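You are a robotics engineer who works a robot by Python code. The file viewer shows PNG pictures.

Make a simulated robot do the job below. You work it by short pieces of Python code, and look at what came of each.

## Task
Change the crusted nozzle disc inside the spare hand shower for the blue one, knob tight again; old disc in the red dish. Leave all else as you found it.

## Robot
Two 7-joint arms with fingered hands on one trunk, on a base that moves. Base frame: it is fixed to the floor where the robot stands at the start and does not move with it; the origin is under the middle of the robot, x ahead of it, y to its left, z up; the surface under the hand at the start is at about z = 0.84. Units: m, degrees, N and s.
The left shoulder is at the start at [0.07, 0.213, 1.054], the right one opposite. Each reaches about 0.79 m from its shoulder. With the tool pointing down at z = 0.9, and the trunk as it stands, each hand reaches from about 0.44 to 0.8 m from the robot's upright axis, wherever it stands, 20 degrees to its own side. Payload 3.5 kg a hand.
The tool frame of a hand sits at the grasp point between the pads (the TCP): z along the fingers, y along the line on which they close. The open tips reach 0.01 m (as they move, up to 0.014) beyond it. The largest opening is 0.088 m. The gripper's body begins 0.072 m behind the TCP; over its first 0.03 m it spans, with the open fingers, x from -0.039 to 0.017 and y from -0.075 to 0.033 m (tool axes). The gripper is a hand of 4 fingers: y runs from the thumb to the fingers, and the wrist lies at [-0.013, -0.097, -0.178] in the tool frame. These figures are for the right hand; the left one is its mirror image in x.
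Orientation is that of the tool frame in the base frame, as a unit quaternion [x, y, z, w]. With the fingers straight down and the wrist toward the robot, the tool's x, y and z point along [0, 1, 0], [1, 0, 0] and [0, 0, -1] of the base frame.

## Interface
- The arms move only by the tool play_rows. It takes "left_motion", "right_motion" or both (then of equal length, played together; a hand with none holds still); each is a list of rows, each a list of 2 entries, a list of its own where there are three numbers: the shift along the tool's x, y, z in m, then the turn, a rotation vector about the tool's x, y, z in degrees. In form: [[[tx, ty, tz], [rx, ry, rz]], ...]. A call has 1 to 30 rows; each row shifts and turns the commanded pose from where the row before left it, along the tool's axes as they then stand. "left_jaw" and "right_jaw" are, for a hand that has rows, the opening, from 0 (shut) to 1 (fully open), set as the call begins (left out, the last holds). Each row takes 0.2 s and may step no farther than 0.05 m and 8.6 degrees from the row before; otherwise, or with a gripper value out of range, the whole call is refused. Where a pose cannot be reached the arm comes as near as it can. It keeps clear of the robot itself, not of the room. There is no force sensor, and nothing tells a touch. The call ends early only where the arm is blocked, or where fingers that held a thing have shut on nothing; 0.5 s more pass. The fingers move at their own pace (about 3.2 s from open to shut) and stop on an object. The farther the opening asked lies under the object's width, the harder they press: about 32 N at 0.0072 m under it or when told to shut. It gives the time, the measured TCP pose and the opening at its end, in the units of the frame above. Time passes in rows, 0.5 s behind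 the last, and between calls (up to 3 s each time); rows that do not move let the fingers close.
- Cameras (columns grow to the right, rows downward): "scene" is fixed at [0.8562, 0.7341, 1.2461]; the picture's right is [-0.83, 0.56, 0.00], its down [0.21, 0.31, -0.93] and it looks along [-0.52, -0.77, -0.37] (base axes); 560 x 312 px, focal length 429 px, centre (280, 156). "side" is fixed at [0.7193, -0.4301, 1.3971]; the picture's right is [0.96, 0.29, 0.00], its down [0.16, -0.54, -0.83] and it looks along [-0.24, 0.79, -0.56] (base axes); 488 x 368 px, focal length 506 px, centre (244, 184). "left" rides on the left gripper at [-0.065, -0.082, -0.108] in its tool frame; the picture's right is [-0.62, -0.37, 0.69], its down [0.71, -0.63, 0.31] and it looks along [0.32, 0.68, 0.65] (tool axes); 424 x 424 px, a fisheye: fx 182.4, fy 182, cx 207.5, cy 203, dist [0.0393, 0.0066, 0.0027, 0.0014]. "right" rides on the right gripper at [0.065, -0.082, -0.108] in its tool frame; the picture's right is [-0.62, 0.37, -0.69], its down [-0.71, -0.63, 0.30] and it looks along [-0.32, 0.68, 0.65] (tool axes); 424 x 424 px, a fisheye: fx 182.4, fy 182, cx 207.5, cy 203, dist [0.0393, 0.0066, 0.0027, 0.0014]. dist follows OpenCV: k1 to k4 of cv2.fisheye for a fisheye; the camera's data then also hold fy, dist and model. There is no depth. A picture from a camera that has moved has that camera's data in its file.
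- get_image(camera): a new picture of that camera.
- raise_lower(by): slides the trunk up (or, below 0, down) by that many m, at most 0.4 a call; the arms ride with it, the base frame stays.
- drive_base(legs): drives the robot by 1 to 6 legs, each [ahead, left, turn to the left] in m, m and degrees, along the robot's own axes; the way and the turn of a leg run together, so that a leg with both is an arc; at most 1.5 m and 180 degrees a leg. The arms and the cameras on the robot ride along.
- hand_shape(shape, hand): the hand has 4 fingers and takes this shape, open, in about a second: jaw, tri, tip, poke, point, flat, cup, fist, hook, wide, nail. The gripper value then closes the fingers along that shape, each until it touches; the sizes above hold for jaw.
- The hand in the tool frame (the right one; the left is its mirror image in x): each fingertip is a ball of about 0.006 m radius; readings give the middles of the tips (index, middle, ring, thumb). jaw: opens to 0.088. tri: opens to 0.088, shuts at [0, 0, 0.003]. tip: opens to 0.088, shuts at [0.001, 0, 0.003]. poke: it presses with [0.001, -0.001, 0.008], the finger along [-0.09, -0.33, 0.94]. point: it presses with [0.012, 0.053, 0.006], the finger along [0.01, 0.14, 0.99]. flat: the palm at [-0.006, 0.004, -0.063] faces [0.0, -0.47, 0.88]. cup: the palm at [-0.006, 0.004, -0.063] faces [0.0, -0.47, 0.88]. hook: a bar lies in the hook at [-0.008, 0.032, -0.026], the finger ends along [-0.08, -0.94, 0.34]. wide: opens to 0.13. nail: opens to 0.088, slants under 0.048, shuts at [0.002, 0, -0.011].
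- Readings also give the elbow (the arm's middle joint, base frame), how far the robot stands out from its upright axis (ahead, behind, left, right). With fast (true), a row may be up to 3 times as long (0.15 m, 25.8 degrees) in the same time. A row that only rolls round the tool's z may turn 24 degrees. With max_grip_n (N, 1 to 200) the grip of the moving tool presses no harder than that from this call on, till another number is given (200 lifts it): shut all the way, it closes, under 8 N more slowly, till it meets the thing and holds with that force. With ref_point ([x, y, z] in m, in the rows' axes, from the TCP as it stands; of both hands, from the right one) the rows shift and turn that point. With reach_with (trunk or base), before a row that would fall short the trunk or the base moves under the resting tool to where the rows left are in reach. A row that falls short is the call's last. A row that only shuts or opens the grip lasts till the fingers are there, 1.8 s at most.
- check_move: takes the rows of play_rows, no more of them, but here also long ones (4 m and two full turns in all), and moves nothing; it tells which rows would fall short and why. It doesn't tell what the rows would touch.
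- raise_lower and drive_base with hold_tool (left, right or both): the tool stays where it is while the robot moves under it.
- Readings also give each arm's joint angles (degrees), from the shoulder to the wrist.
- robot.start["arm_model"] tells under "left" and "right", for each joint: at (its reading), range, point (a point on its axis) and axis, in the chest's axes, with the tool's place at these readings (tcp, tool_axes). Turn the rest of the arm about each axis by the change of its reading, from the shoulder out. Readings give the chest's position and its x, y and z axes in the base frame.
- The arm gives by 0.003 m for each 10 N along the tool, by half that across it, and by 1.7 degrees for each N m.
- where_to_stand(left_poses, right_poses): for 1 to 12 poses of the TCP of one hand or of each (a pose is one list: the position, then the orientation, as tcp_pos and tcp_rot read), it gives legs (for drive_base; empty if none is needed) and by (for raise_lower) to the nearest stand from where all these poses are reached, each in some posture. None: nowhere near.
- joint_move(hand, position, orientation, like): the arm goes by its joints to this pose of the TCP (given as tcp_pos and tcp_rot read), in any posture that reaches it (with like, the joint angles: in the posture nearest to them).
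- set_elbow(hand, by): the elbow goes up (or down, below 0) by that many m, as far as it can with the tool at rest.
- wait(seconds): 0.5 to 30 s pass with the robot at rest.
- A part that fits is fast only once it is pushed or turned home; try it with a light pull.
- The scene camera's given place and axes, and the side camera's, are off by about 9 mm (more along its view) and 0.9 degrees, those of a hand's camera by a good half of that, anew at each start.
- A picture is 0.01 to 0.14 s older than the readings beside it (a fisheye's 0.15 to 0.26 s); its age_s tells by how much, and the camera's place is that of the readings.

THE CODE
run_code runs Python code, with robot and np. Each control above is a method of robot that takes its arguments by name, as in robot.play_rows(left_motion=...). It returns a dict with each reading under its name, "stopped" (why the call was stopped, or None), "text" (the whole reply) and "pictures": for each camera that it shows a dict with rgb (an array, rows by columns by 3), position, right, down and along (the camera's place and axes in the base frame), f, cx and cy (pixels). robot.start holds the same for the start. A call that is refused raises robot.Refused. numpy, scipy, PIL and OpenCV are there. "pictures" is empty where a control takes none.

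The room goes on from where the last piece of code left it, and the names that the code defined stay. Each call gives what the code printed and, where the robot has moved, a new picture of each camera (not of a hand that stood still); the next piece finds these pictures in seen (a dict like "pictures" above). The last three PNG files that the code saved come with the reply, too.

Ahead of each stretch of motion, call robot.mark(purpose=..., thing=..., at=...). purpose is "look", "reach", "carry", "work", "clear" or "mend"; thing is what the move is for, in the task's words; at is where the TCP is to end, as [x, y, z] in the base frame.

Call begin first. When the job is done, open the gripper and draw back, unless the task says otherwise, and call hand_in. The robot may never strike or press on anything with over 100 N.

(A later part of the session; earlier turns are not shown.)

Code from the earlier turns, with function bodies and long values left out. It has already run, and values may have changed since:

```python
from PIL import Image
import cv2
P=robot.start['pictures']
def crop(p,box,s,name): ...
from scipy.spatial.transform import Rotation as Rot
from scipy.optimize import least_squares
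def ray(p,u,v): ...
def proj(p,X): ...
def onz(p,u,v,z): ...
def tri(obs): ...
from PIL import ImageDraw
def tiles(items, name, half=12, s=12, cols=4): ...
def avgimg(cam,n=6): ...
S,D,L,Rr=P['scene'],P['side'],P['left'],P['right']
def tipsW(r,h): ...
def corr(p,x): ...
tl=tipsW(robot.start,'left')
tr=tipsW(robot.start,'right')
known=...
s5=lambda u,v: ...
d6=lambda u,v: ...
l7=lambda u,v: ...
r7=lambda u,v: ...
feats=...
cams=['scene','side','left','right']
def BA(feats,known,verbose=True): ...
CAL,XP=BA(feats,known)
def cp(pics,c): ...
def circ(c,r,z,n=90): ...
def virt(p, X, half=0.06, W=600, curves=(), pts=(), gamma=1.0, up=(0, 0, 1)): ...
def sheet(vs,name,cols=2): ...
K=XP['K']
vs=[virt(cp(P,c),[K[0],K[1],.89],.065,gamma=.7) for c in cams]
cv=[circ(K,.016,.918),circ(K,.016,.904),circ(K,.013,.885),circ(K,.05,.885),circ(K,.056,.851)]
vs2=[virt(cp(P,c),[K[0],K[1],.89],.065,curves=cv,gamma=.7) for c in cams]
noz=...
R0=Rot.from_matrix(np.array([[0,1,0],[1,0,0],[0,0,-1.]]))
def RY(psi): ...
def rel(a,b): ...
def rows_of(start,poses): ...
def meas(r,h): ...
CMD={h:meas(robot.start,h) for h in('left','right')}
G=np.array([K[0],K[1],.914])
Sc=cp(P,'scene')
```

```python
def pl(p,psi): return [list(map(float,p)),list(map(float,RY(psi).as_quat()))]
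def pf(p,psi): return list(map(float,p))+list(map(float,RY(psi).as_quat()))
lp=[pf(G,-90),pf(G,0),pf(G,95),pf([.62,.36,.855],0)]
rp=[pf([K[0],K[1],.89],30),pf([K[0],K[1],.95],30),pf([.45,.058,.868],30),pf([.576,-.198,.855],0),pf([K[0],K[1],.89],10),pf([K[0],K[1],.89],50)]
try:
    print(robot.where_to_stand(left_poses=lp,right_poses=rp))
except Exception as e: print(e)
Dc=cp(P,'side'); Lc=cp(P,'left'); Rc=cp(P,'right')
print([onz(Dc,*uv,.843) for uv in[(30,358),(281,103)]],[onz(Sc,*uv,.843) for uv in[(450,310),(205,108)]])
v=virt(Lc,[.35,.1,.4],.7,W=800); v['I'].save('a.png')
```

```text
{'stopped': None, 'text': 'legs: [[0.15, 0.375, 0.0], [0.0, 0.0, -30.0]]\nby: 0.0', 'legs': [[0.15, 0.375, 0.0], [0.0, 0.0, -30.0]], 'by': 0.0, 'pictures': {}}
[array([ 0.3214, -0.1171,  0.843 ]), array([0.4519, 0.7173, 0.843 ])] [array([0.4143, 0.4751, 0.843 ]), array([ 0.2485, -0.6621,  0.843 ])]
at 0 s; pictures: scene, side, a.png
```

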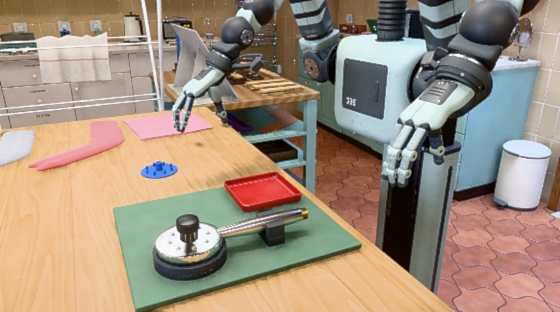

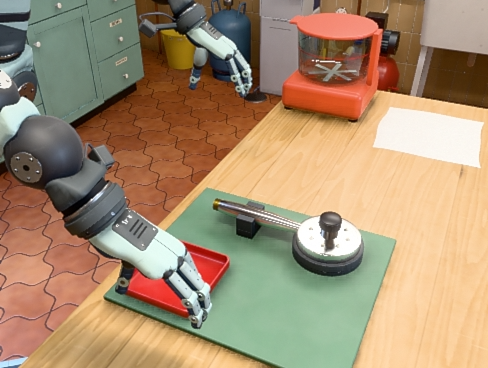

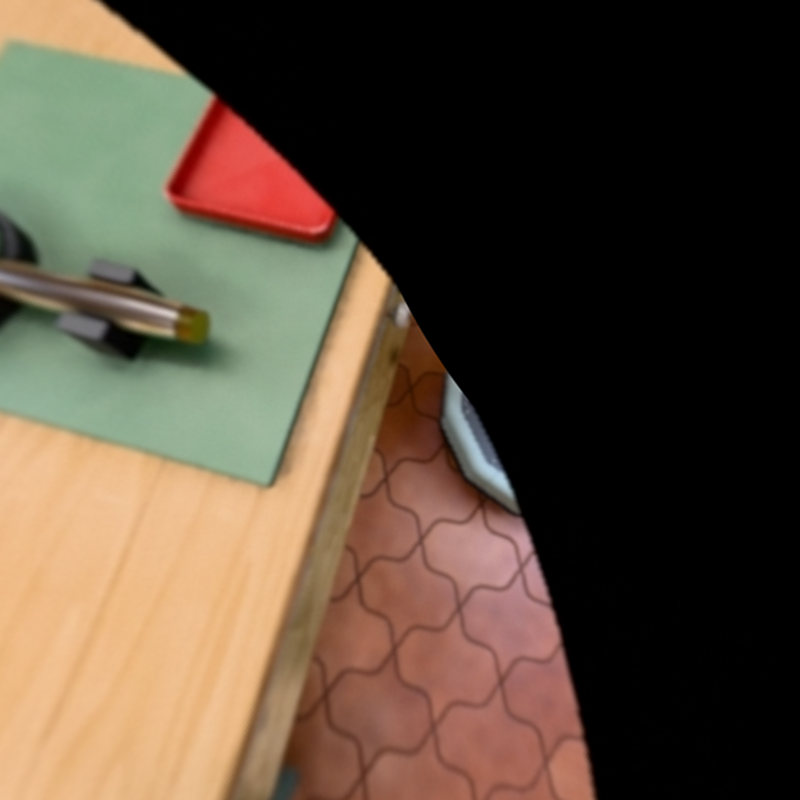

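```python
print([onz(v,*uv,.15) for uv in[(443,420),(470,480),(520,513),(447,375)]])
H=[K[0],K[1],.89]
for name,l_,r_ in [('a',[pf(G,-70),pf(G,90)],[pf(H,30),pf([.45,.058,.868],30),pf([.576,-.198,.855],0)]),
 ('b',[pf(G,-70),pf(G,90)],[pf(H,45),pf([.45,.058,.868],60),pf([.576,-.198,.855],0)]),
 ('c',[pf(G,-70),pf(G,90)],[pf(H,45)]),('d',[pf(G,-70),pf(G,90)],[pf([.45,.058,.868],45)]),('e',[pf(G,-70),pf(G,90)],[pf(H,60)]),('f',[pf(G,-70),pf(G,90)],[pf(H,20)])]:
    print(name,robot.where_to_stand(left_poses=l_,right_poses=r_)['text'])
print(robot.check_move(left_motion=rows_of(CMD['left'],[(np.array([.576,-.198,.90]),RY(-45)),(np.array([.576,-.198,.855]),RY(-45))]))['text'])
AM=robot.start['arm_model']
def fk(h,q):
    m=AM[h]; R=np.eye(3); t=np.zeros(3); pts=[]
    for i in range(7):
        a=np.array(m['axis'][i]); a=a/np.linalg.norm(a); p=np.array(m['point'][i])
        pts.append(R@p+t)
        Ri=Rot.from_rotvec(a*np.radians(q[i]-m['at'][i])).as_matrix()
        t=t+R@(p-Ri@p); R=R@Ri
    return R@np.array(m['tcp'])+t, R@np.array(m['tool_axes']).T, pts
def ik(h,pos,Rt,base=(0,0,0,0),q0=None):
    m=AM[h]; Rb=Rot.from_euler('z',base[2],degrees=True)
    p=Rb.inv().apply(np.array(pos)-[base[0]+.003,base[1],1.0538+base[3]]); Rl=Rb.inv()*Rt
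    q0=np.array(m['at'] if q0 is None else q0); lo,hi=np.array(m['range']).T
    def f(q):
        a,b,_=fk(h,q); return np.r_[(a-p)*1000,(Rot.from_matrix(b)*Rl.inv()).as_rotvec(degrees=True)*2,(q-q0)*.01]
    s=least_squares(f,np.clip(q0,lo+2.1,hi-2.1),bounds=(lo+2,hi-2))
    return s.x,np.linalg.norm(s.fun[:6])
for b in [(0,0,0,0),(.05,.1,0,0),(.06,.15,0,0),(.04,.05,10,0)]:
    print(b)
    for p_,ps in [(H,30),(H,45),([.45,.058,.868],45),([.576,-.198,.855],0)]:
        q,e=ik('right',p_,RY(ps),b); print('  ',np.round(q),round(e,1))
```

```text
[array([0.2541, 0.0603, 0.15  ]), array([0.1823, 0.1907, 0.15  ]), array([0.0692, 0.2491, 0.15  ]), array([ 0.2543, -0.0518,  0.15  ])]
a legs: [[0.075, 0.0, 0.0]]
by: 0.1
b legs: [[0.075, 0.15, 0.0], [0.0, 0.0, -15.0]]
by: 0.1
c legs: [[0.15, 0.375, 0.0], [0.0, 0.0, -30.0]]
by: 0.0
d legs: [[0.075, -0.075, 0.0], [0.0, 0.0, -15.0]]
by: 0.0
e legs: [[0.15, 0.375, 0.0], [0.0, 0.0, -30.0]]
by: 0.0
f legs: [[0.15, 0.375, 0.0], [0.0, 0.0, -30.0]]
by: 0.0
left hand would fall short: row 1, 2 (row 1: the arm would meet the robot's body; short by 0.132 m and 10.0 degrees; no clear posture reaches the last pose from here; it does with the base 0.1 m ahead and 0.0 to the left and the trunk moved by 0.15; with reach_with the robot looks for a place from which the rows are in reach)
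left fingertips at the last pose, as now bent (base frame): [[0.605, -0.237, 0.856], [0.616, -0.228, 0.855], [0.626, -0.218, 0.858], [0.539, -0.163, 0.857]]
(0, 0, 0, 0)
   [102. -21.  64.  32.  38.  -9. -51.] 25.1
   [103. -21.  50.  31.  23. -24. -50.] 23.0
   [143.  -7.  34. 113.   4.   4. -19.] 0.0
   [137.  10.  12. 103.  14.   3.  -7.] 0.0
(0.05, 0.1, 0, 0)
   [127. -18.  25.  69.   8. -20.  -9.] 0.0
   [124. -14.  24.  66.  -2. -24. -23.] 0.0
   [148.  11.  28. 133.   4.  11. -32.] 0.0
   [146.  25.   0. 113.   8.   6. -23.] 0.0
(0.06, 0.15, 0, 0)
   [132. -10.  25.  80.   6. -14. -13.] 0.0
   [129.  -7.  23.  77.  -3. -20. -27.] 0.0
   [151.  21.  21. 138.   4.  10. -43.] 0.0
   [149.  31.  -6. 112.   5.   3. -31.] 0.0
(0.04, 0.05, 10, 0)
   [128. -13.  23.  71.  11. -18.  -6.] 0.0
   [125.  -9.  22.  69.   2. -22. -20.] 0.0
   [150.  10.  27. 136.   8.  15. -23.] 0.0
   [152.  28.  -6. 121.  12.  11. -18.] 0.0
at 0 s; pictures: scene, side
```

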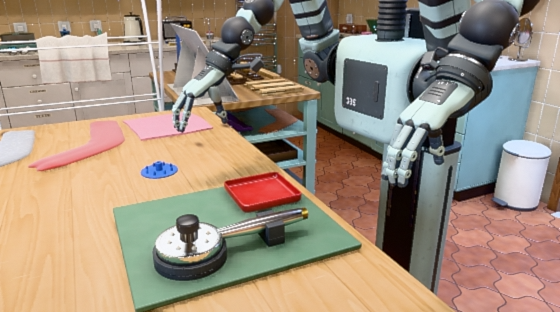

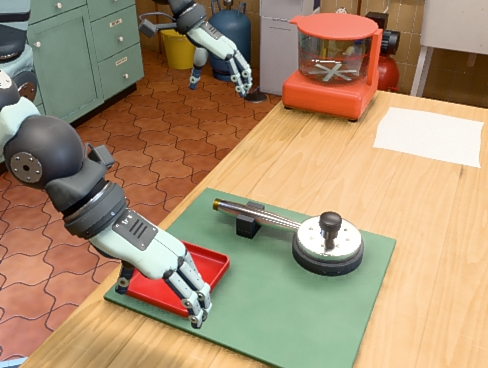

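```python
for b in [(0,0,0,0),(.075,0,0,.1),(.07,.06,0,.1),(.07,.12,0,.1),(.07,.09,0,.06)]:
    print(b)
    for p_,ps in [(H,30),([K[0],K[1],.96],30),([.45,.058,.868],35),([.576,-.198,.855],0)]:
        q,e=ik('right',p_,RY(ps),b); print('  R',np.round(q),round(e,1),fk('right',q)[2][3])
    for sg in(1,-1):
        q=None
        for a in range(0,121,10):
            q,e=ik('left',G,RY(sg*a),b,q)
            if a in(0,60,80,90,100,120): print('  L',sg*a,np.round(q),round(e,1),fk('left',q)[2][3])
```

```text
(0, 0, 0, 0)
  R [102. -21.  64.  32.  38.  -9. -51.] 25.1 [ 0.3306 -0.0837  0.0422]
  R [112. -21.  55.  35.  34. -20. -40.] 27.6 [ 0.3209 -0.0858  0.0856]
  R [145. -11.  36. 114.  10.   6.  -6.] 0.0 [ 0.2499 -0.1419  0.2226]
  R [137.  10.  12. 103.  14.   3.  -7.] 0.0 [ 0.2848 -0.261   0.1962]
  L 0 [129. -18. -30.  77. -31. -13.  25.] 0.0 [0.3045 0.1321 0.1596]
  L 60 [122. -21.  -8.  57.  28. -50.  51.] 0.0 [0.3177 0.1101 0.1225]
  L 80 [ 99. -21. -29.  18.  47. -83.  48.] 0.0 [0.3485 0.1195 0.0184]
  L 90 [ 98. -18. -36.  13.  21. -94.  79.] 0.0 [0.3537 0.1365 0.0157]
  L 100 [ 98. -15. -33.  11.   0. -98. 106.] 6.2 [0.3569 0.1507 0.0195]
  L 120 [  99.  -14.  -28.   11.    0. -102.  123.] 21.9 [0.3578 0.156  0.0215]
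  L 0 [129. -18. -30.  77. -31. -13.  25.] 0.0 [0.3045 0.1321 0.1596]
  L -60 [108.  13.  -4.  31. -59. -48. -18.] 0.0 [0.3493 0.2778 0.0648]
  L -80 [ 99.  13.  33.  15. -22. -83. -66.] 0.0 [0.3585 0.2649 0.0205]
  L -90 [ 98.  10.  36.  11.  -0. -89. -94.] 5.9 [0.3613 0.247  0.0195]
  L -100 [  98.   10.   35.   11.    0.  -91. -102.] 14.0 [0.3615 0.2449 0.0203]
  L -120 [  99.    8.   31.   11.    0.  -96. -119.] 28.7 [0.362  0.2376 0.023 ]
(0.075, 0, 0, 0.1)
  R [ 80. -21. 106.  33.  53.  31. -85.] 0.3 [ 0.3306 -0.082  -0.0359]
  R [ 85. -21. 119.  34.  61.  38. -87.] 1.5 [ 0.3341 -0.0843 -0.007 ]
  R [134. -21.  38. 124.  16.  29.   4.] 0.0 [ 0.276  -0.0916  0.172 ]
  R [128.  11.  10. 117.  11.  26.  -6.] 0.0 [ 0.315  -0.2641  0.1553]
  L 0 [128. -21. -21. 100. -22.   8.  17.] 0.0 [0.3028 0.1159 0.153 ]
  L 60 [125. -21.   3.  85.  30. -27.  63.] 0.0 [0.3089 0.105  0.135 ]
  L 80 [118. -21.   4.  71.  44. -43.  69.] 0.0 [0.3238 0.1043 0.1034]
  L 90 [112. -21.   4.  60.  55. -52.  67.] 0.0 [0.3329 0.1043 0.0769]
  L 100 [102. -21.   3.  40.  74. -59.  55.] 2.6 [0.3423 0.105  0.0299]
  L 120 [105. -21. -25.  45. -15. -85. 142.] 0.1 [0.3446 0.1179 0.0474]
  L 0 [128. -21. -21. 100. -22.   8.  17.] 0.0 [0.3028 0.1159 0.153 ]
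  L -60 [116.  -1. -29.  73. -63. -12. -35.] 0.0 [0.3444 0.2201 0.1059]
  L -80 [107.   7. -24.  51. -73. -28. -39.] 0.0 [0.3538 0.2577 0.0623]
  L -90 [101.  13.  -8.  38. -73. -46. -42.] 0.0 [0.3538 0.2834 0.0291]
  L -100 [ 97.  17.  13.  33. -62. -69. -56.] 0.0 [0.3523 0.294  0.0065]
  L -120 [ 90.  14.  31.  22. -38. -95. -88.] 0.0 [ 0.3571  0.2711 -0.0224]
(0.07, 0.06, 0, 0.1)
  R [112. -21.  32.  64.  18.  -9. -15.] 0.0 [ 0.3263 -0.0937  0.0808]
  R [123. -21.  32.  67.  16. -16. -11.] 0.0 [ 0.3066 -0.094   0.1281]
  R [132. -10.  30. 131.  10.  34.  -9.] 0.0 [ 0.2966 -0.1464  0.1758]
  R [129.  21.   3. 115.   5.  23. -19.] 0.0 [ 0.3011 -0.3163  0.1511]
  L 0 [131. -21.  -7.  98.  -9.   4.  20.] 0.0 [0.2951 0.1096 0.1604]
  L 60 [120. -21.  16.  74.  48. -30.  55.] 0.0 [0.3167 0.099  0.1143]
  L 80 [103. -21.  25.  40.  82. -35.  40.] 1.4 [0.3371 0.0947 0.0378]
  L 90 [103. -21.  23.  39.  82. -40.  47.] 9.6 [0.3377 0.0956 0.0367]
  L 100 [103. -21.  20.  39.  80. -46.  55.] 17.2 [0.3381 0.0969 0.038 ]
  L 120 [ 97. -21. -22.  26. -16. -98. 149.] 0.0 [0.348  0.1163 0.0074]
  L 0 [131. -21.  -7.  98.  -9.   4.  20.] 0.0 [0.2951 0.1096 0.1604]
  L -60 [119.  -4. -17.  76. -51. -14. -36.] 0.0 [0.3394 0.2007 0.1181]
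  L -80 [110.   2. -14.  57. -62. -30. -42.] 0.0 [0.3533 0.2296 0.0772]
  L -90 [104.   6.  -6.  45. -65. -43. -45.] 0.0 [0.3583 0.2477 0.046 ]
  L -100 [ 98.  10.  10.  35. -59. -63. -54.] 0.0 [0.3597 0.2602 0.0148]
  L -120 [ 90.   8.  32.  21. -35. -91. -87.] 0.0 [ 0.3619  0.2377 -0.023 ]
(0.07, 0.12, 0, 0.1)
  R [119. -17.  22.  77.   7.  -4. -11.] 0.0 [ 0.3243 -0.1164  0.1118]
  R [128. -15.  25.  79.   7. -11. -10.] 0.0 [ 0.3043 -0.1251  0.1549]
  R [130.   5.  23. 136.   4.  36. -28.] 0.0 [ 0.3101 -0.2271  0.17  ]
  R [130.  30.  -3. 112.  -1.  19. -30.] 0.0 [ 0.2807 -0.3605  0.1447]
  L 0 [131. -21.   6.  94.   4.  -0.  21.] 0.0 [0.2929 0.1035 0.1595]
  L 60 [107. -21.  38.  49.  78. -20.  34.] 0.0 [0.3314 0.0898 0.0575]
  L 80 [105. -21.  38.  44.  82. -26.  45.] 16.3 [0.3331 0.0897 0.0489]
  L 90 [105. -21.  36.  43.  82. -31.  53.] 24.0 [0.3335 0.0903 0.0485]
  L 100 [105. -21.  35.  41.  82. -36.  60.] 30.9 [0.334  0.0909 0.0472]
  L 120 [  87.  -21.  -18.    4.  -20. -109.  158.] 9.6 [ 0.3441  0.1145 -0.0424]
  L 0 [131. -21.   6.  94.   4.  -0.  21.] 0.0 [0.2929 0.1035 0.1595]
  L -60 [120.  -6.  -6.  77. -40. -15. -36.] 0.0 [0.3353 0.184  0.1244]
  L -80 [112.  -2.  -5.  61. -50. -31. -45.] 0.0 [0.3512 0.2056 0.086 ]
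  L -90 [107.   1.   0.  50. -54. -43. -48.] 0.0 [0.3583 0.2175 0.0578]
  L -100 [100.   4.  11.  38. -53. -59. -54.] 0.0 [0.3626 0.2269 0.0241]
  L -120 [ 90.   1.  32.  19. -29. -89. -87.] 0.0 [ 0.3628  0.2024 -0.0243]
(0.07, 0.09, 0, 0.06)
  R [123. -20.  25.  73.   9. -11.  -8.] 0.0 [ 0.3105 -0.101   0.1271]
  R [131. -18.  28.  74.   9. -18.  -7.] 0.0 [ 0.2912 -0.1092  0.1643]
  R [139.  -0.  30. 136.   9.  29. -15.] 0.0 [ 0.278  -0.197   0.2082]
  R [137.  26.   0. 117.   5.  17. -24.] 0.0 [ 0.2683 -0.3417  0.1768]
  L 0 [137. -21.  -1.  97.  -5.  -2.  21.] 0.0 [0.275  0.1065 0.184 ]
  L 60 [122. -21.  24.  67.  60. -33.  46.] 0.0 [0.3123 0.0952 0.1201]
  L 80 [111. -21.  31.  46.  82. -35.  42.] 9.4 [0.3286 0.0925 0.0739]
  L 90 [111. -21.  29.  45.  82. -40.  49.] 17.4 [0.3292 0.0932 0.073 ]
  L 100 [110. -21.  27.  44.  82. -45.  56.] 24.8 [0.33   0.094  0.0712]
  L 120 [  91.  -21.  -23.    5.   -5. -113.  140.] 0.2 [ 0.3472  0.1169 -0.0231]
  L 0 [137. -21.  -1.  97.  -5.  -2.  21.] 0.0 [0.275  0.1065 0.184 ]
  L -60 [125.  -4. -10.  78. -45. -19. -35.] 0.0 [0.3245 0.1962 0.1474]
  L -80 [117.   1.  -7.  62. -56. -35. -42.] 0.0 [0.3435 0.2217 0.1083]
  L -90 [111.   5.  -1.  50. -59. -46. -45.] 0.0 [0.3523 0.2359 0.0794]
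  L -100 [104.   8.  12.  40. -57. -63. -52.] 0.0 [0.3583 0.2468 0.0465]
  L -120 [ 95.   6.  33.  23. -36. -92. -81.] 0.0 [0.3636 0.2261 0.0009]
at 0 s; pictures: none, as the robot has not moved
```

```python
def show(r,hs=('left','right')):
    print('t',r.get('t'),'stopped',r['stopped'],'base',r.get('robot x, y, heading'),'chest',r.get('chest position'))
    for h in hs:
        p,R=meas(r,h); e=(R*R0.inv()).as_euler('ZYX',degrees=True)
        print(h,p,'psi/tilt',np.round(e,1),'gap',r[h+'_finger_gap'],'q',r[h+'_joint angles'],'\n   tips',r[h+'_fingertips'])
robot.mark(purpose='reach',thing='knob of the hand shower',at=[float(K[0]),float(K[1]),.917])
r=robot.raise_lower(by=.08,hold_tool='both'); show(r)
r=robot.drive_base(legs=[[.07,.09,0]],hold_tool='both'); show(r)
print(r['text'])
```

```text
t 1.9 stopped None base [-0.0016, -0.0006, 0.1] chest [0.0018, 0.0015, 1.1326]
left [0.4063 0.3873 1.0148] psi/tilt [-0.   0.1 -0.1] gap 0.0876 q [152.0, -2.4, -59.8, 127.1, -52.6, -4.0, -29.3] 
   tips [[-0.0049, 0.0488, 0.0021], [0.0098, 0.0499, 0.0034], [0.0231, 0.0502, 0.0007], [0.0, -0.0499, 0.0013]]
right [ 0.5068 -0.082   0.9763] psi/tilt [-0.1  0.   0. ] gap 0.0879 q [150.0, -2.8, 26.4, 116.4, 23.1, 1.3, 13.9] 
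   tips [[0.0052, 0.0481, 0.0012], [-0.0092, 0.0495, 0.0029], [-0.0239, 0.0494, -0.0003], [-0.0008, -0.0502, 0.0009]]
t 3.9 stopped None base [0.0432, 0.052, 0.0] chest [0.0457, 0.0545, 1.1324]
left [0.4077 0.3891 1.0166] psi/tilt [-0.   0.1 -0.1] gap 0.0876 q [157.7, -11.2, -60.1, 142.1, -52.7, -2.1, -33.5] 
   tips [[-0.0049, 0.0488, 0.0021], [0.0098, 0.0499, 0.0034], [0.0231, 0.0502, 0.0007], [0.0, -0.0499, 0.0013]]
right [ 0.5085 -0.0831  0.9753] psi/tilt [-0.1  0.   0. ] gap 0.0879 q [156.0, 4.8, 21.6, 129.3, 21.2, 7.6, 9.7] 
   tips [[0.0052, 0.0481, 0.0012], [-0.0092, 0.0495, 0.0029], [-0.0239, 0.0494, -0.0003], [-0.0008, -0.0502, 0.0009]]
t: 3.9
left_tcp_pos: [0.4077, 0.3891, 1.0166]
left_tcp_rot: [0.707, 0.707, -0.001, 0.0]
left_finger_gap: 0.0876
left_shape: jaw
left_fingertips: [[-0.0049, 0.0488, 0.0021], [0.0098, 0.0499, 0.0034], [0.0231, 0.0502, 0.0007], [0.0, -0.0499, 0.0013]]
left_joint angles: [157.7, -11.2, -60.1, 142.1, -52.7, -2.1, -33.5]
left_elbow: [0.2352, 0.2316, 1.3997]
right_tcp_pos: [0.5085, -0.0831, 0.9753]
right_tcp_rot: [0.708, 0.707, 0.0, 0.0]
right_finger_gap: 0.0879
right_shape: jaw
right_fingertips: [[0.0052, 0.0481, 0.0012], [-0.0092, 0.0495, 0.0029], [-0.0239, 0.0494, -0.0003], [-0.0008, -0.0502, 0.0009]]
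right_joint angles: [156.0, 4.8, 21.6, 129.3, 21.2, 7.6, 9.7]
right_elbow: [0.2551, -0.1736, 1.3932]
trunk travel left (down, up): [-0.696, 0.144]
robot x, y, heading: [0.0432, 0.052, 0.0]
stands out: [0.53, 0.265, 0.398, 0.289]
chest position: [0.0457, 0.0545, 1.1324]
chest axes: [[1.0, -0.0001, -0.0029], [0.0001, 1.0, -0.001], [0.0029, 0.001, 1.0]]
cut short: leg 1
at 4 s; pictures: scene, side
```

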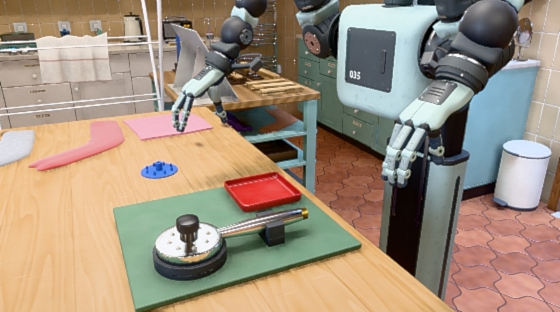

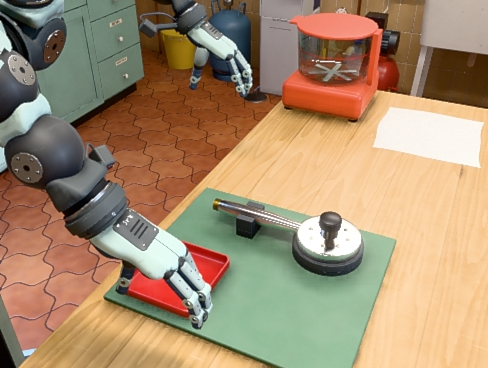

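```python
CMD={h:meas(r,h) for h in('left','right')}
for ps in (20,30,45):
    print(ps,robot.check_move(right_motion=rows_of(CMD['right'],[(np.array([K[0],K[1],.95]),RY(ps)),(np.array([K[0],K[1],.89]),RY(ps)),(np.array([K[0],K[1],.95]),RY(ps)),(np.array([.45,.058,.868]),RY(ps))]))['text'])
```

```text
20 every row is in reach
right fingertips at the last pose, as now bent (base frame): [[0.492, 0.079, 0.867], [0.498, 0.066, 0.866], [0.503, 0.053, 0.869], [0.401, 0.04, 0.868]]
30 every row is in reach
right fingertips at the last pose, as now bent (base frame): [[0.488, 0.086, 0.867], [0.495, 0.075, 0.866], [0.502, 0.062, 0.869], [0.404, 0.032, 0.868]]
45 every row is in reach
right fingertips at the last pose, as now bent (base frame): [[0.479, 0.096, 0.867], [0.489, 0.086, 0.866], [0.499, 0.077, 0.869], [0.412, 0.022, 0.868]]
at 4 s; pictures: scene, side
```

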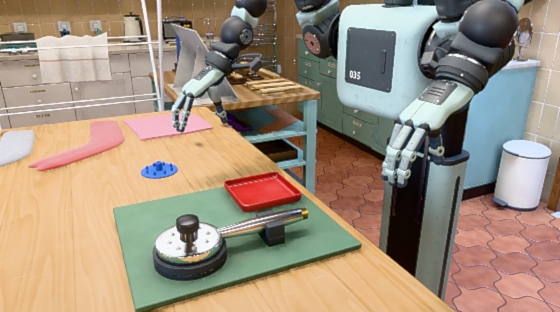

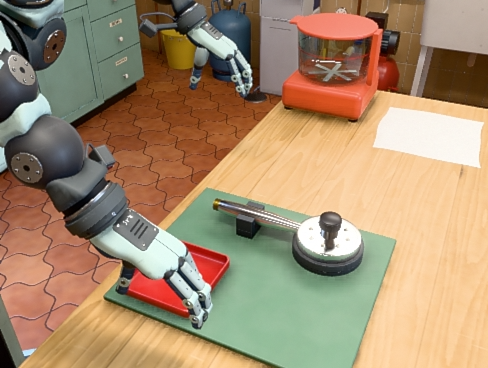

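```python
def chk(h,poses):
    t=robot.check_move(**{h+'_motion':rows_of(CMD[h],poses)})['text']; return t.split('\n')[0][:230]
for dx in(.008,.016,.025):
    print(dx,chk('right',[(np.array([K[0]+dx,K[1],z]),RY(35)) for z in(.96,.93,.89)]))
print(chk('left',[(G,RY(a)) for a in range(-40,-121,-10)]))
print(chk('left',[(G,RY(a)) for a in range(-80,101,10)]))
b=(.043,.052,0,.08)
for ps in (20,30,40):
    q,e=ik('right',H,RY(ps),b); print(np.round(q),e)
```

```text
0.008 every row is in reach
0.016 every row is in reach
0.025 every row is in reach
left hand would fall short: row 9 (row 9: the arm is stretched; short by 0.002 m and 6.0 degrees; no clear posture reaches the last pose from here; it does with the base 0.1 m ahead and 0.0 to the left; it does with the tool turne
left hand would fall short: row 17, 18, 19 (row 17: the arm would meet the robot's body; short by 0.0 m and 10.0 degrees; another posture of the arm reaches the last pose; with reach_with the robot looks for a place from which the
[103. -21.  51.  45.  42.  -7. -30.] 0.05786999889791391
[108. -21.  37.  51.  25. -15. -24.] 0.020151048949702648
[109. -21.  28.  52.  10. -20. -25.] 0.012535282779032873
at 4 s; pictures: scene, side
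```

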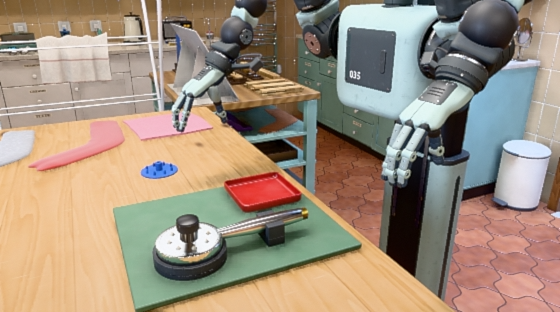

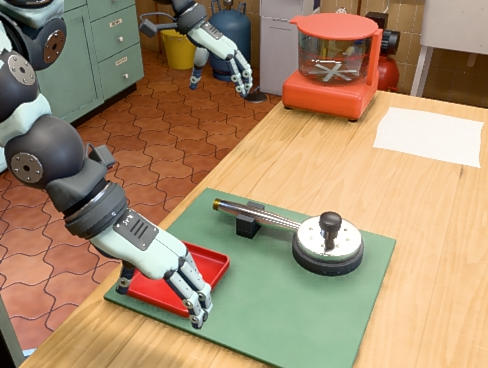

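```python
from scipy.spatial.transform import Slerp
from scipy.interpolate import PchipInterpolator
LOG=[]
def path(h,wps,step=.035,astep=8.0,n=None,ease=True):
    # wps: list of (pos,Rot); smooth curve through them from the commanded pose
    ps=[CMD[h]]+[(np.array(p,float),R) for p,R in wps]
    c=[0]
    for a,b in zip(ps[:-1],ps[1:]):
        c.append(c[-1]+max(np.linalg.norm(b[0]-a[0])/step,np.degrees((a[1].inv()*b[1]).magnitude())/astep,1e-3))
    if n is None: n=int(np.ceil(c[-1]+(1 if ease and c[-1]>1 else 0)))
    w=np.ones(n)
    if ease and n>2: w[0]=w[-1]=.5
    s=np.clip(np.cumsum(w)/w.sum()*c[-1],0,c[-1])
    pos=PchipInterpolator(c,np.array([p for p,_ in ps]))(s)
    rot=Slerp(c,Rot.concatenate([R for _,R in ps]))(s)
    return [(pos[i],rot[i]) for i in range(n)]
def play(left=None,right=None,quiet=False,**kw):
    global last
    for h,ps in(('left',left),('right',right)):
        if ps: kw[h+'_motion']=rows_of(CMD[h],ps)
    r=robot.play_rows(**kw)
    hs=[]
    for h,ps in(('left',left),('right',right)):
        if ps: CMD[h]=ps[-1]; hs.append(h)
    last=r
    if not quiet:
        show(r,hs)
        for h in hs:
            m=meas(r,h); print('   err mm',np.round((m[0]-CMD[h][0])*1000,1),'deg',np.round((m[1]*CMD[h][1].inv()).as_rotvec(degrees=True),1))
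    ex=[l for l in r['text'].split('\n') if not l.startswith(('t:','left_','right_','trunk tr','robot x','stands','chest'))]
    if ex: print(ex)
    return r
def snap(cs=('scene','side','left','right')):
    d={c:robot.get_image(camera=c)['pictures'][c] for c in cs}; LOG.append((last,d)); return d
robot.mark(purpose='reach',thing='knob of the hand shower',at=[float(K[0]),float(K[1]),.917])
robot.hand_shape(shape='tri',hand='left')
def at(c,z,psi,off=(0,0)):
    R=RY(psi); return (np.array([c[0],c[1],z])-R.apply([off[0],off[1],0]),R)
ps=path('left',[([.60,.24,.995],RY(-62)),at(K,.947,-85,(.002,0))])
print(len(ps),chk('left',ps))
r=play(left=ps,left_jaw=.66)
I1=snap()
```

```text
12 every row is in reach
t 8.4 stopped None base [0.0431, 0.0518, 0.0] chest [0.0463, 0.0526, 1.1333]
left [0.6525 0.1832 0.9479] psi/tilt [-84.8   0.1   0. ] gap 0.0572 q [104.7, 8.7, -1.6, 33.2, -69.1, -50.8, -30.7] 
   tips [[-0.0068, 0.0343, 0.003], [0.0075, 0.0352, 0.0027], [0.0209, -0.006, -0.0468], [0.0003, -0.0364, 0.0025]]
   err mm [-1.8 -2.1  0.9] deg [0.1 0.  0.2]
["left joints allow a turn about the tool's z of: [0.0, 0.0]"]
at 8 s; pictures: scene, left, side
```

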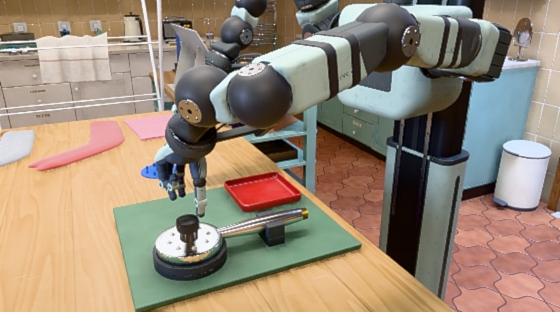

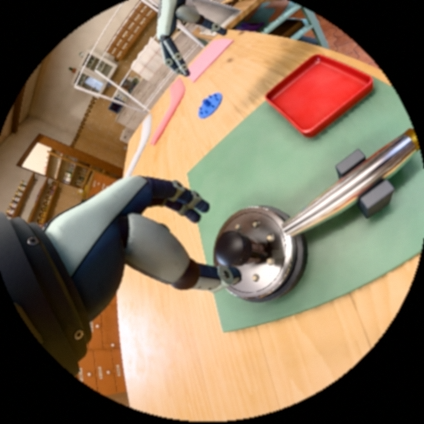

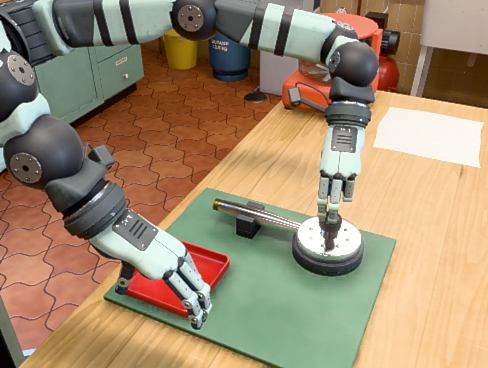

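```python
cv=[circ(K,.0165,.9195),circ(K,.0165,.906),circ(K,.013,.888),circ(K,.05,.886),circ(K,.055,.853)]
NZ=[[K[0]+.03*np.cos(a),K[1]+.03*np.sin(a),.891] for a in np.radians(36.2+45*np.arange(8))]
vs2=[virt(cp(I1,c),[K[0],K[1],.91],.07,curves=cv,pts=list(tipsW(last,'left'))+NZ,gamma=.7) for c in cams]; sheet(vs2,'b.png')
p=cp(I1,'left')
tiles([(p,*proj(p,XP[n])[0]) for n in ['A','B','C','E','f1','f2','f3','f4']],'a.png')
```

```text
at 8 s; pictures: b.png, a.png
```

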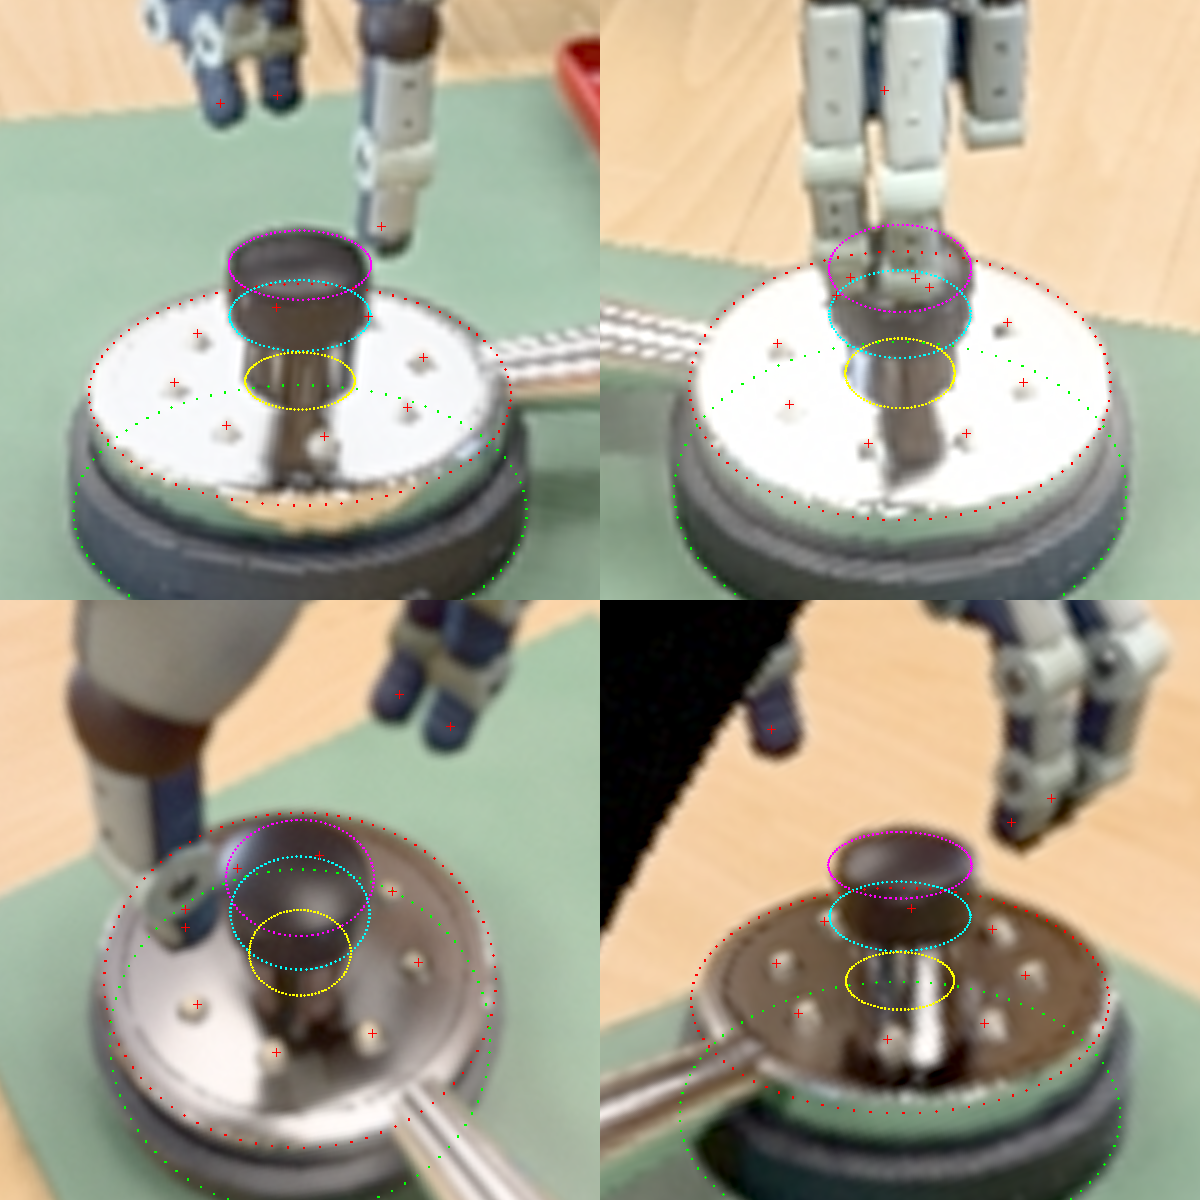

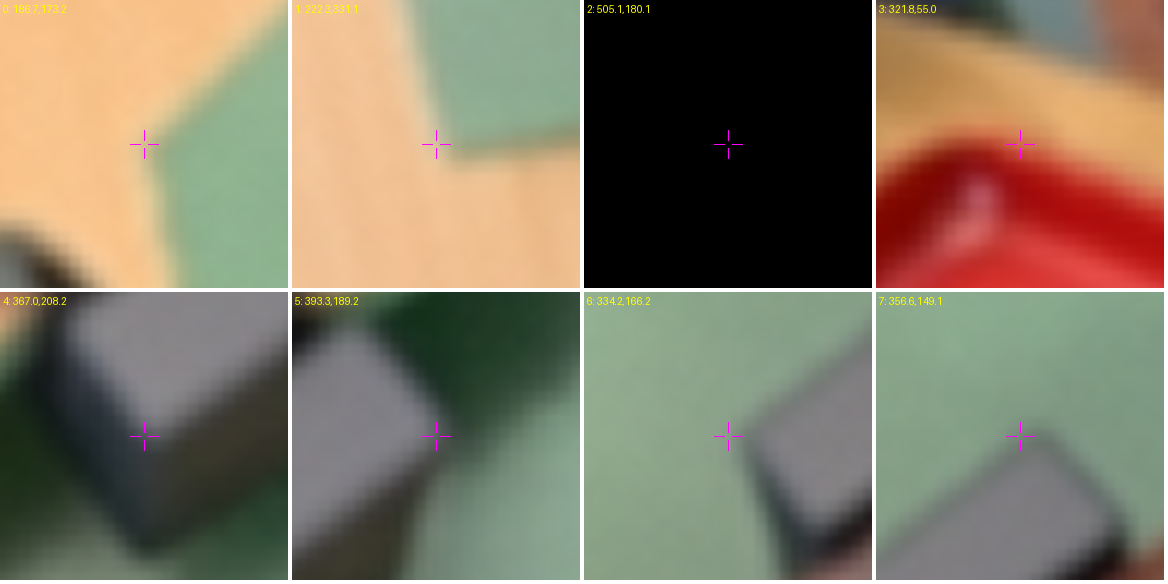

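```python
def v2p(v,p,uv):
    o,d=ray(v,*uv); return tuple(proj(p,o+d)[0])
L1=I1['left']
feats['A'].append(('left',L1,(187.0,173.3))); feats['B'].append(('left',L1,(223.3,332.0)))
feats['f1'].append(('left',L1,(367.6,209.2))); feats['f2'].append(('left',L1,(394,189.0))); feats['f3'].append(('left',L1,(335.1,166))); feats['f4'].append(('left',L1,(358.3,147.8)))
feats['K'].append(('left',L1,v2p(vs2[2],cp(I1,'left'),(296,271))))
def addnoz(c,pics,v,uvs):
    for uv in uvs:
        q=onz(v,*uv,.889)-K; i=int(round((np.degrees(np.arctan2(q[1],q[0]))-36.2)/45))%8
        feats.setdefault('n%d'%i,[]).append((c,pics[c],v2p(v,cp(pics,c),uv)))
for c,v in zip(cams,vs):
    if c!='left': addnoz(c,P,v,noz[c])
addnoz('left',I1,vs2[2],[(388,292),(415,365),(370,437),(273,456),(192,408)])
tw=tipsW(last,'left')
known+=[('scene',I1['scene'],tw[3],np.array(v2p(vs2[0],cp(I1,'scene'),(387,229))),.7),('scene',I1['scene'],tw[1],np.array(v2p(vs2[0],cp(I1,'scene'),(222,104))),.7),('scene',I1['scene'],tw[0],np.array(v2p(vs2[0],cp(I1,'scene'),(281,90))),.7)]
CAL,XP=BA(feats,known)
K=XP['K']; print(np.mean([XP['n%d'%i] for i in range(8)],0))
```

```text
cost 31.37766300131399 178
[-0.2  0.6  2.   0.9  1.  -0.2 -0.1  0.3  0.8 -0.3 -0.   0.  -0.6  0.7
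 -1.4  0.  -0.5  0.2  0.1 -0.1  0.5  0.6  0.4 -0.2 -0.1  0.5 -0.2  0.6
  0.5 -0.3 -1.8 -1.8  1.1 -0.2 -1.  -0.3 -0.   0.4 -0.9  1.1  0.2 -0.5
  0.3 -1.   0.4  1.1 -0.2  0.   0.3  0.1 -1.  -0.  -0.7 -1.5  0.8  1.3
 -0.2  0.2 -0.7 -0.6  0.5 -1.   1.5  0.2 -0.7  1.  -0.4 -0.5  0.4 -0.3
 -0.8  0.6 -0.7 -0.  -0.2 -0.7 -0.5  0.6  0.2 -0.1  0.2  0.1  0.   0.
 -0.  -0.  -0.3  0.  -0.5 -0.1 -0.1 -0.1  0.4 -0.1 -0.1 -0.1  0.1  0.3
 -0.3  0.2  0.2  0.1  0.2 -0.1  0.2 -0.1  0.7 -0.   0.1 -0.2  0.5 -0.4
 -0.4  0.4 -0.  -0.   0.4  0.4 -0.5 -0.9  0.  -1.2  0.2 -0.1 -0.1 -0.3
 -0.3 -0.1 -0.1 -0.2  0.3  0.2  0.3  0.2  0.9 -0.1  0.3 -0.3 -0.2 -0.6
 -0.1  0.4 -0.6 -0.7  0.2 -0.2 -0.3  1.1 -0.1  0.5  0.9  0.8 -1.   0.1
 -1.2 -0.3  0.2 -0.3 -0.9  0.3  0.1 -0.3  0.2  1.  -1.2  0.5 -0.3  0.1
  0.6 -0.3  0.5 -1.7 -0.4  0.1 -0.   0.1  0.1  0.1]
scene [-0.0004  0.0025  0.0071] [ 0.501  -0.6258  0.0631]
side [-0.0058 -0.0017  0.0015] [-0.1675 -0.5375  0.1695]
left [ 0.0003 -0.0008  0.0007] [ 0.3149 -0.3997  0.1756]
right [-0.0008  0.0004  0.0029] [-0.1136  0.1793 -0.571 ]
A [ 0.7157 -0.0538  0.8507] [0.0007 0.0009 0.0006]
B [0.7616 0.2493 0.8506] [0.0007 0.0008 0.0007]
C [0.4089 0.3026 0.8508] [0.0006 0.0006 0.0007]
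E [ 0.3631 -0.0005  0.8507] [0.0008 0.0009 0.0007]
K [0.6571 0.1855 0.9196] [0.0005 0.0006 0.0006]
f1 [0.5419 0.2287 0.8883] [0.0005 0.0005 0.0008]
f2 [0.5134 0.2325 0.8879] [0.0005 0.0005 0.0007]
f3 [0.5346 0.1793 0.8892] [0.0005 0.0005 0.0007]
f4 [0.5062 0.1835 0.8895] [0.0005 0.0005 0.0007]
n6 [0.6744 0.1615 0.8892] [0.0007 0.0009 0.0008]
n7 [0.6868 0.1814 0.8891] [0.0007 0.0009 0.0008]
n0 [0.681  0.2033 0.889 ] [0.0007 0.0011 0.0008]
n1 [0.6621 0.2156 0.889 ] [0.0006 0.0007 0.0009]
n2 [0.6392 0.2101 0.8895] [0.0006 0.0006 0.0008]
n3 [0.6275 0.1901 0.889 ] [0.0005 0.0006 0.0007]
n4 [0.633  0.1677 0.8892] [0.0006 0.0007 0.0008]
n5 [0.6528 0.1557 0.8894] [0.0006 0.0007 0.0008]
[0.6571 0.1857 0.8892]
at 8 s; pictures: none, as the robot has not moved
```

```python
CMD['left']=(CMD['left'][0]+np.array([-.0016,-.0019,.0006]),CMD['left'][1])
C0=np.array([.6571,.1856])
robot.mark(purpose='reach',thing='knob',at=[.6571,.1856,.916])
r=play(left=path('left',[at(C0,.916,-85)],n=3))
robot.mark(purpose='reach',thing='knob',at=[.6571,.1856,.916])
r=play(left=[CMD['left']],left_jaw=0.0,max_grip_n=30)
I2=snap()
def look(I,X,half=.07,name='b.png',cs=cams,**kw):
    v=[virt(cp(I,c),X,half,gamma=kw.get('gamma',.7),curves=kw.get('curves',()),pts=kw.get('pts',())) for c in cs]; sheet(v,name); return v
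V=look(I2,[*C0,.91],pts=tipsW(last,'left'))
```

```text
t 9.5 stopped None base [0.0431, 0.0518, 0.0] chest [0.0464, 0.0527, 1.1333]
left [0.6566 0.1845 0.9159] psi/tilt [-84.8   0.1  -0.1] gap 0.0572 q [100.0, 9.0, 0.1, 30.6, -66.1, -50.9, -34.1] 
   tips [[-0.0068, 0.0343, 0.003], [0.0075, 0.0352, 0.0027], [0.0209, -0.006, -0.0468], [0.0003, -0.0364, 0.0025]]
   err mm [-0.5 -1.1 -0.1] deg [0.1 0.1 0.2]
["left joints allow a turn about the tool's z of: [0.0, 0.0]"]
t 11.6 stopped None base [0.0431, 0.0518, 0.0] chest [0.0466, 0.0526, 1.1333]
left [0.6566 0.1844 0.9158] psi/tilt [-84.8   0.1   0. ] gap 0.0208 q [100.1, 9.0, -0.2, 30.7, -66.3, -50.6, -34.0] 
   tips [[-0.0067, 0.0157, 0.0038], [0.0034, 0.0183, 0.003], [0.0217, -0.0072, -0.0499], [-0.0004, -0.0192, 0.0022]]
   err mm [-0.5 -1.2 -0.2] deg [0.1 0.  0.2]
["left joints allow a turn about the tool's z of: [0.0, 0.0]"]
at 12 s; pictures: scene, left, side, b.png
```

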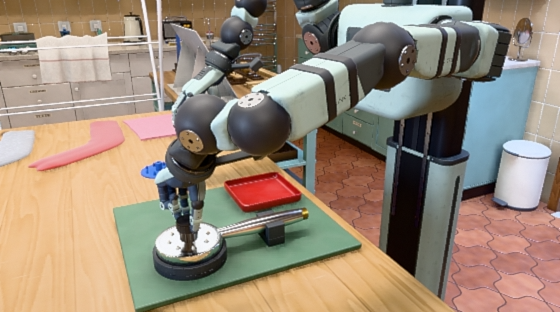

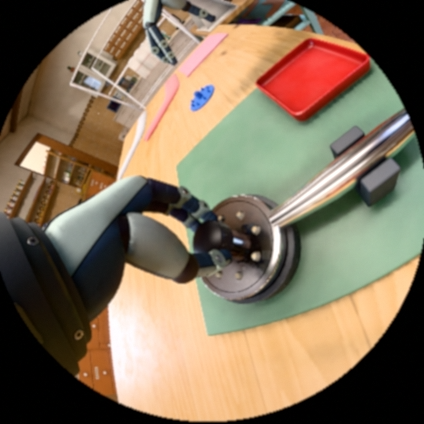

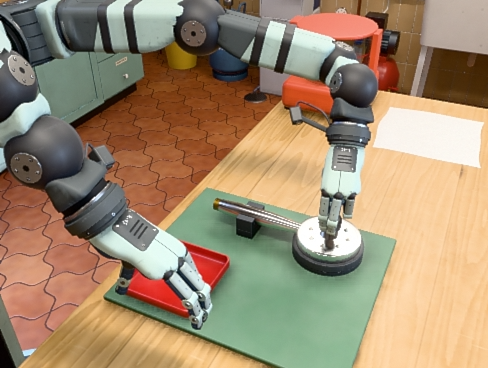

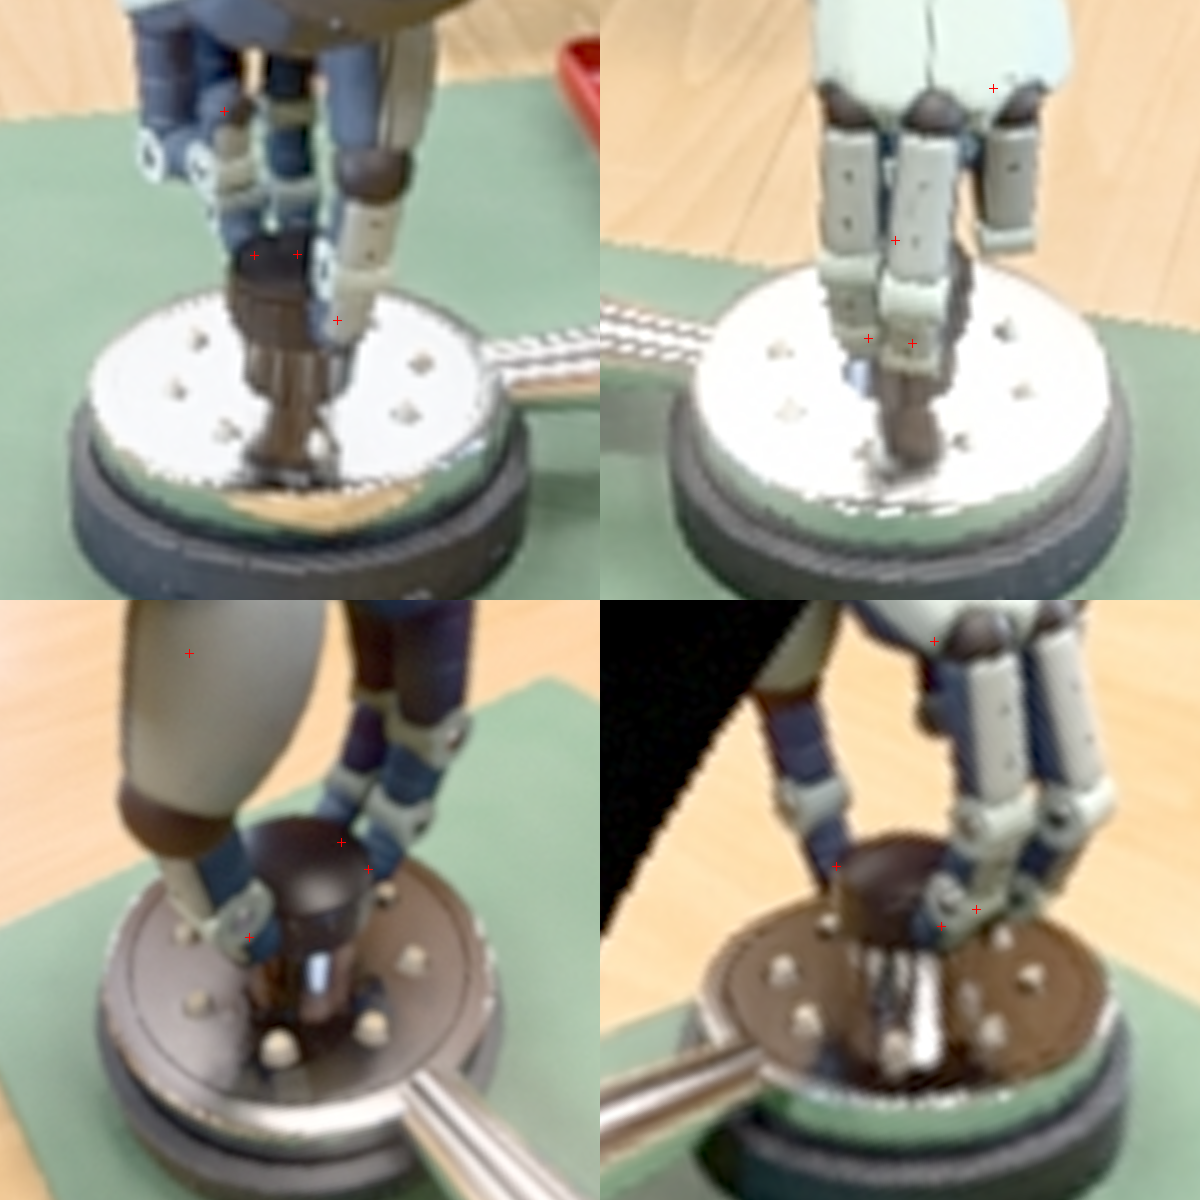

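```python
CMD['left']=(CMD['left'][0]+np.array([-.0004,-.0007,0]),CMD['left'][1])
robot.mark(purpose='work',thing='knob',at=[.6571,.1856,.9165])
r=play(left=path('left',[at(C0,.9161,-60)],n=3))
I3=snap()
V=look(I3,[*C0,.90],pts=[XP['n%d'%i] for i in range(8)])
print(np.abs(I3['scene']['rgb'].astype(float)-P['scene']['rgb'])[205:250,240:320].mean())
```

```text
t 12.8 stopped None base [0.0431, 0.0518, 0.0] chest [0.0459, 0.0523, 1.1333]
left [0.6571 0.1849 0.9159] psi/tilt [-60.   -0.1   0.1] gap 0.0184 q [115.2, -4.5, -24.6, 63.1, -59.9, -15.8, -24.9] 
   tips [[-0.0101, 0.0149, 0.0024], [0.0023, 0.0173, 0.0036], [0.0214, -0.0031, -0.0547], [0.0014, -0.0202, 0.0019]]
   err mm [ 0.  -0.7 -0.2] deg [-0.1 -0.1  0. ]
["left joints allow a turn about the tool's z of: [20.0, -40.0]"]
4.165277777777778
at 13 s; pictures: scene, left, side, b.png
```

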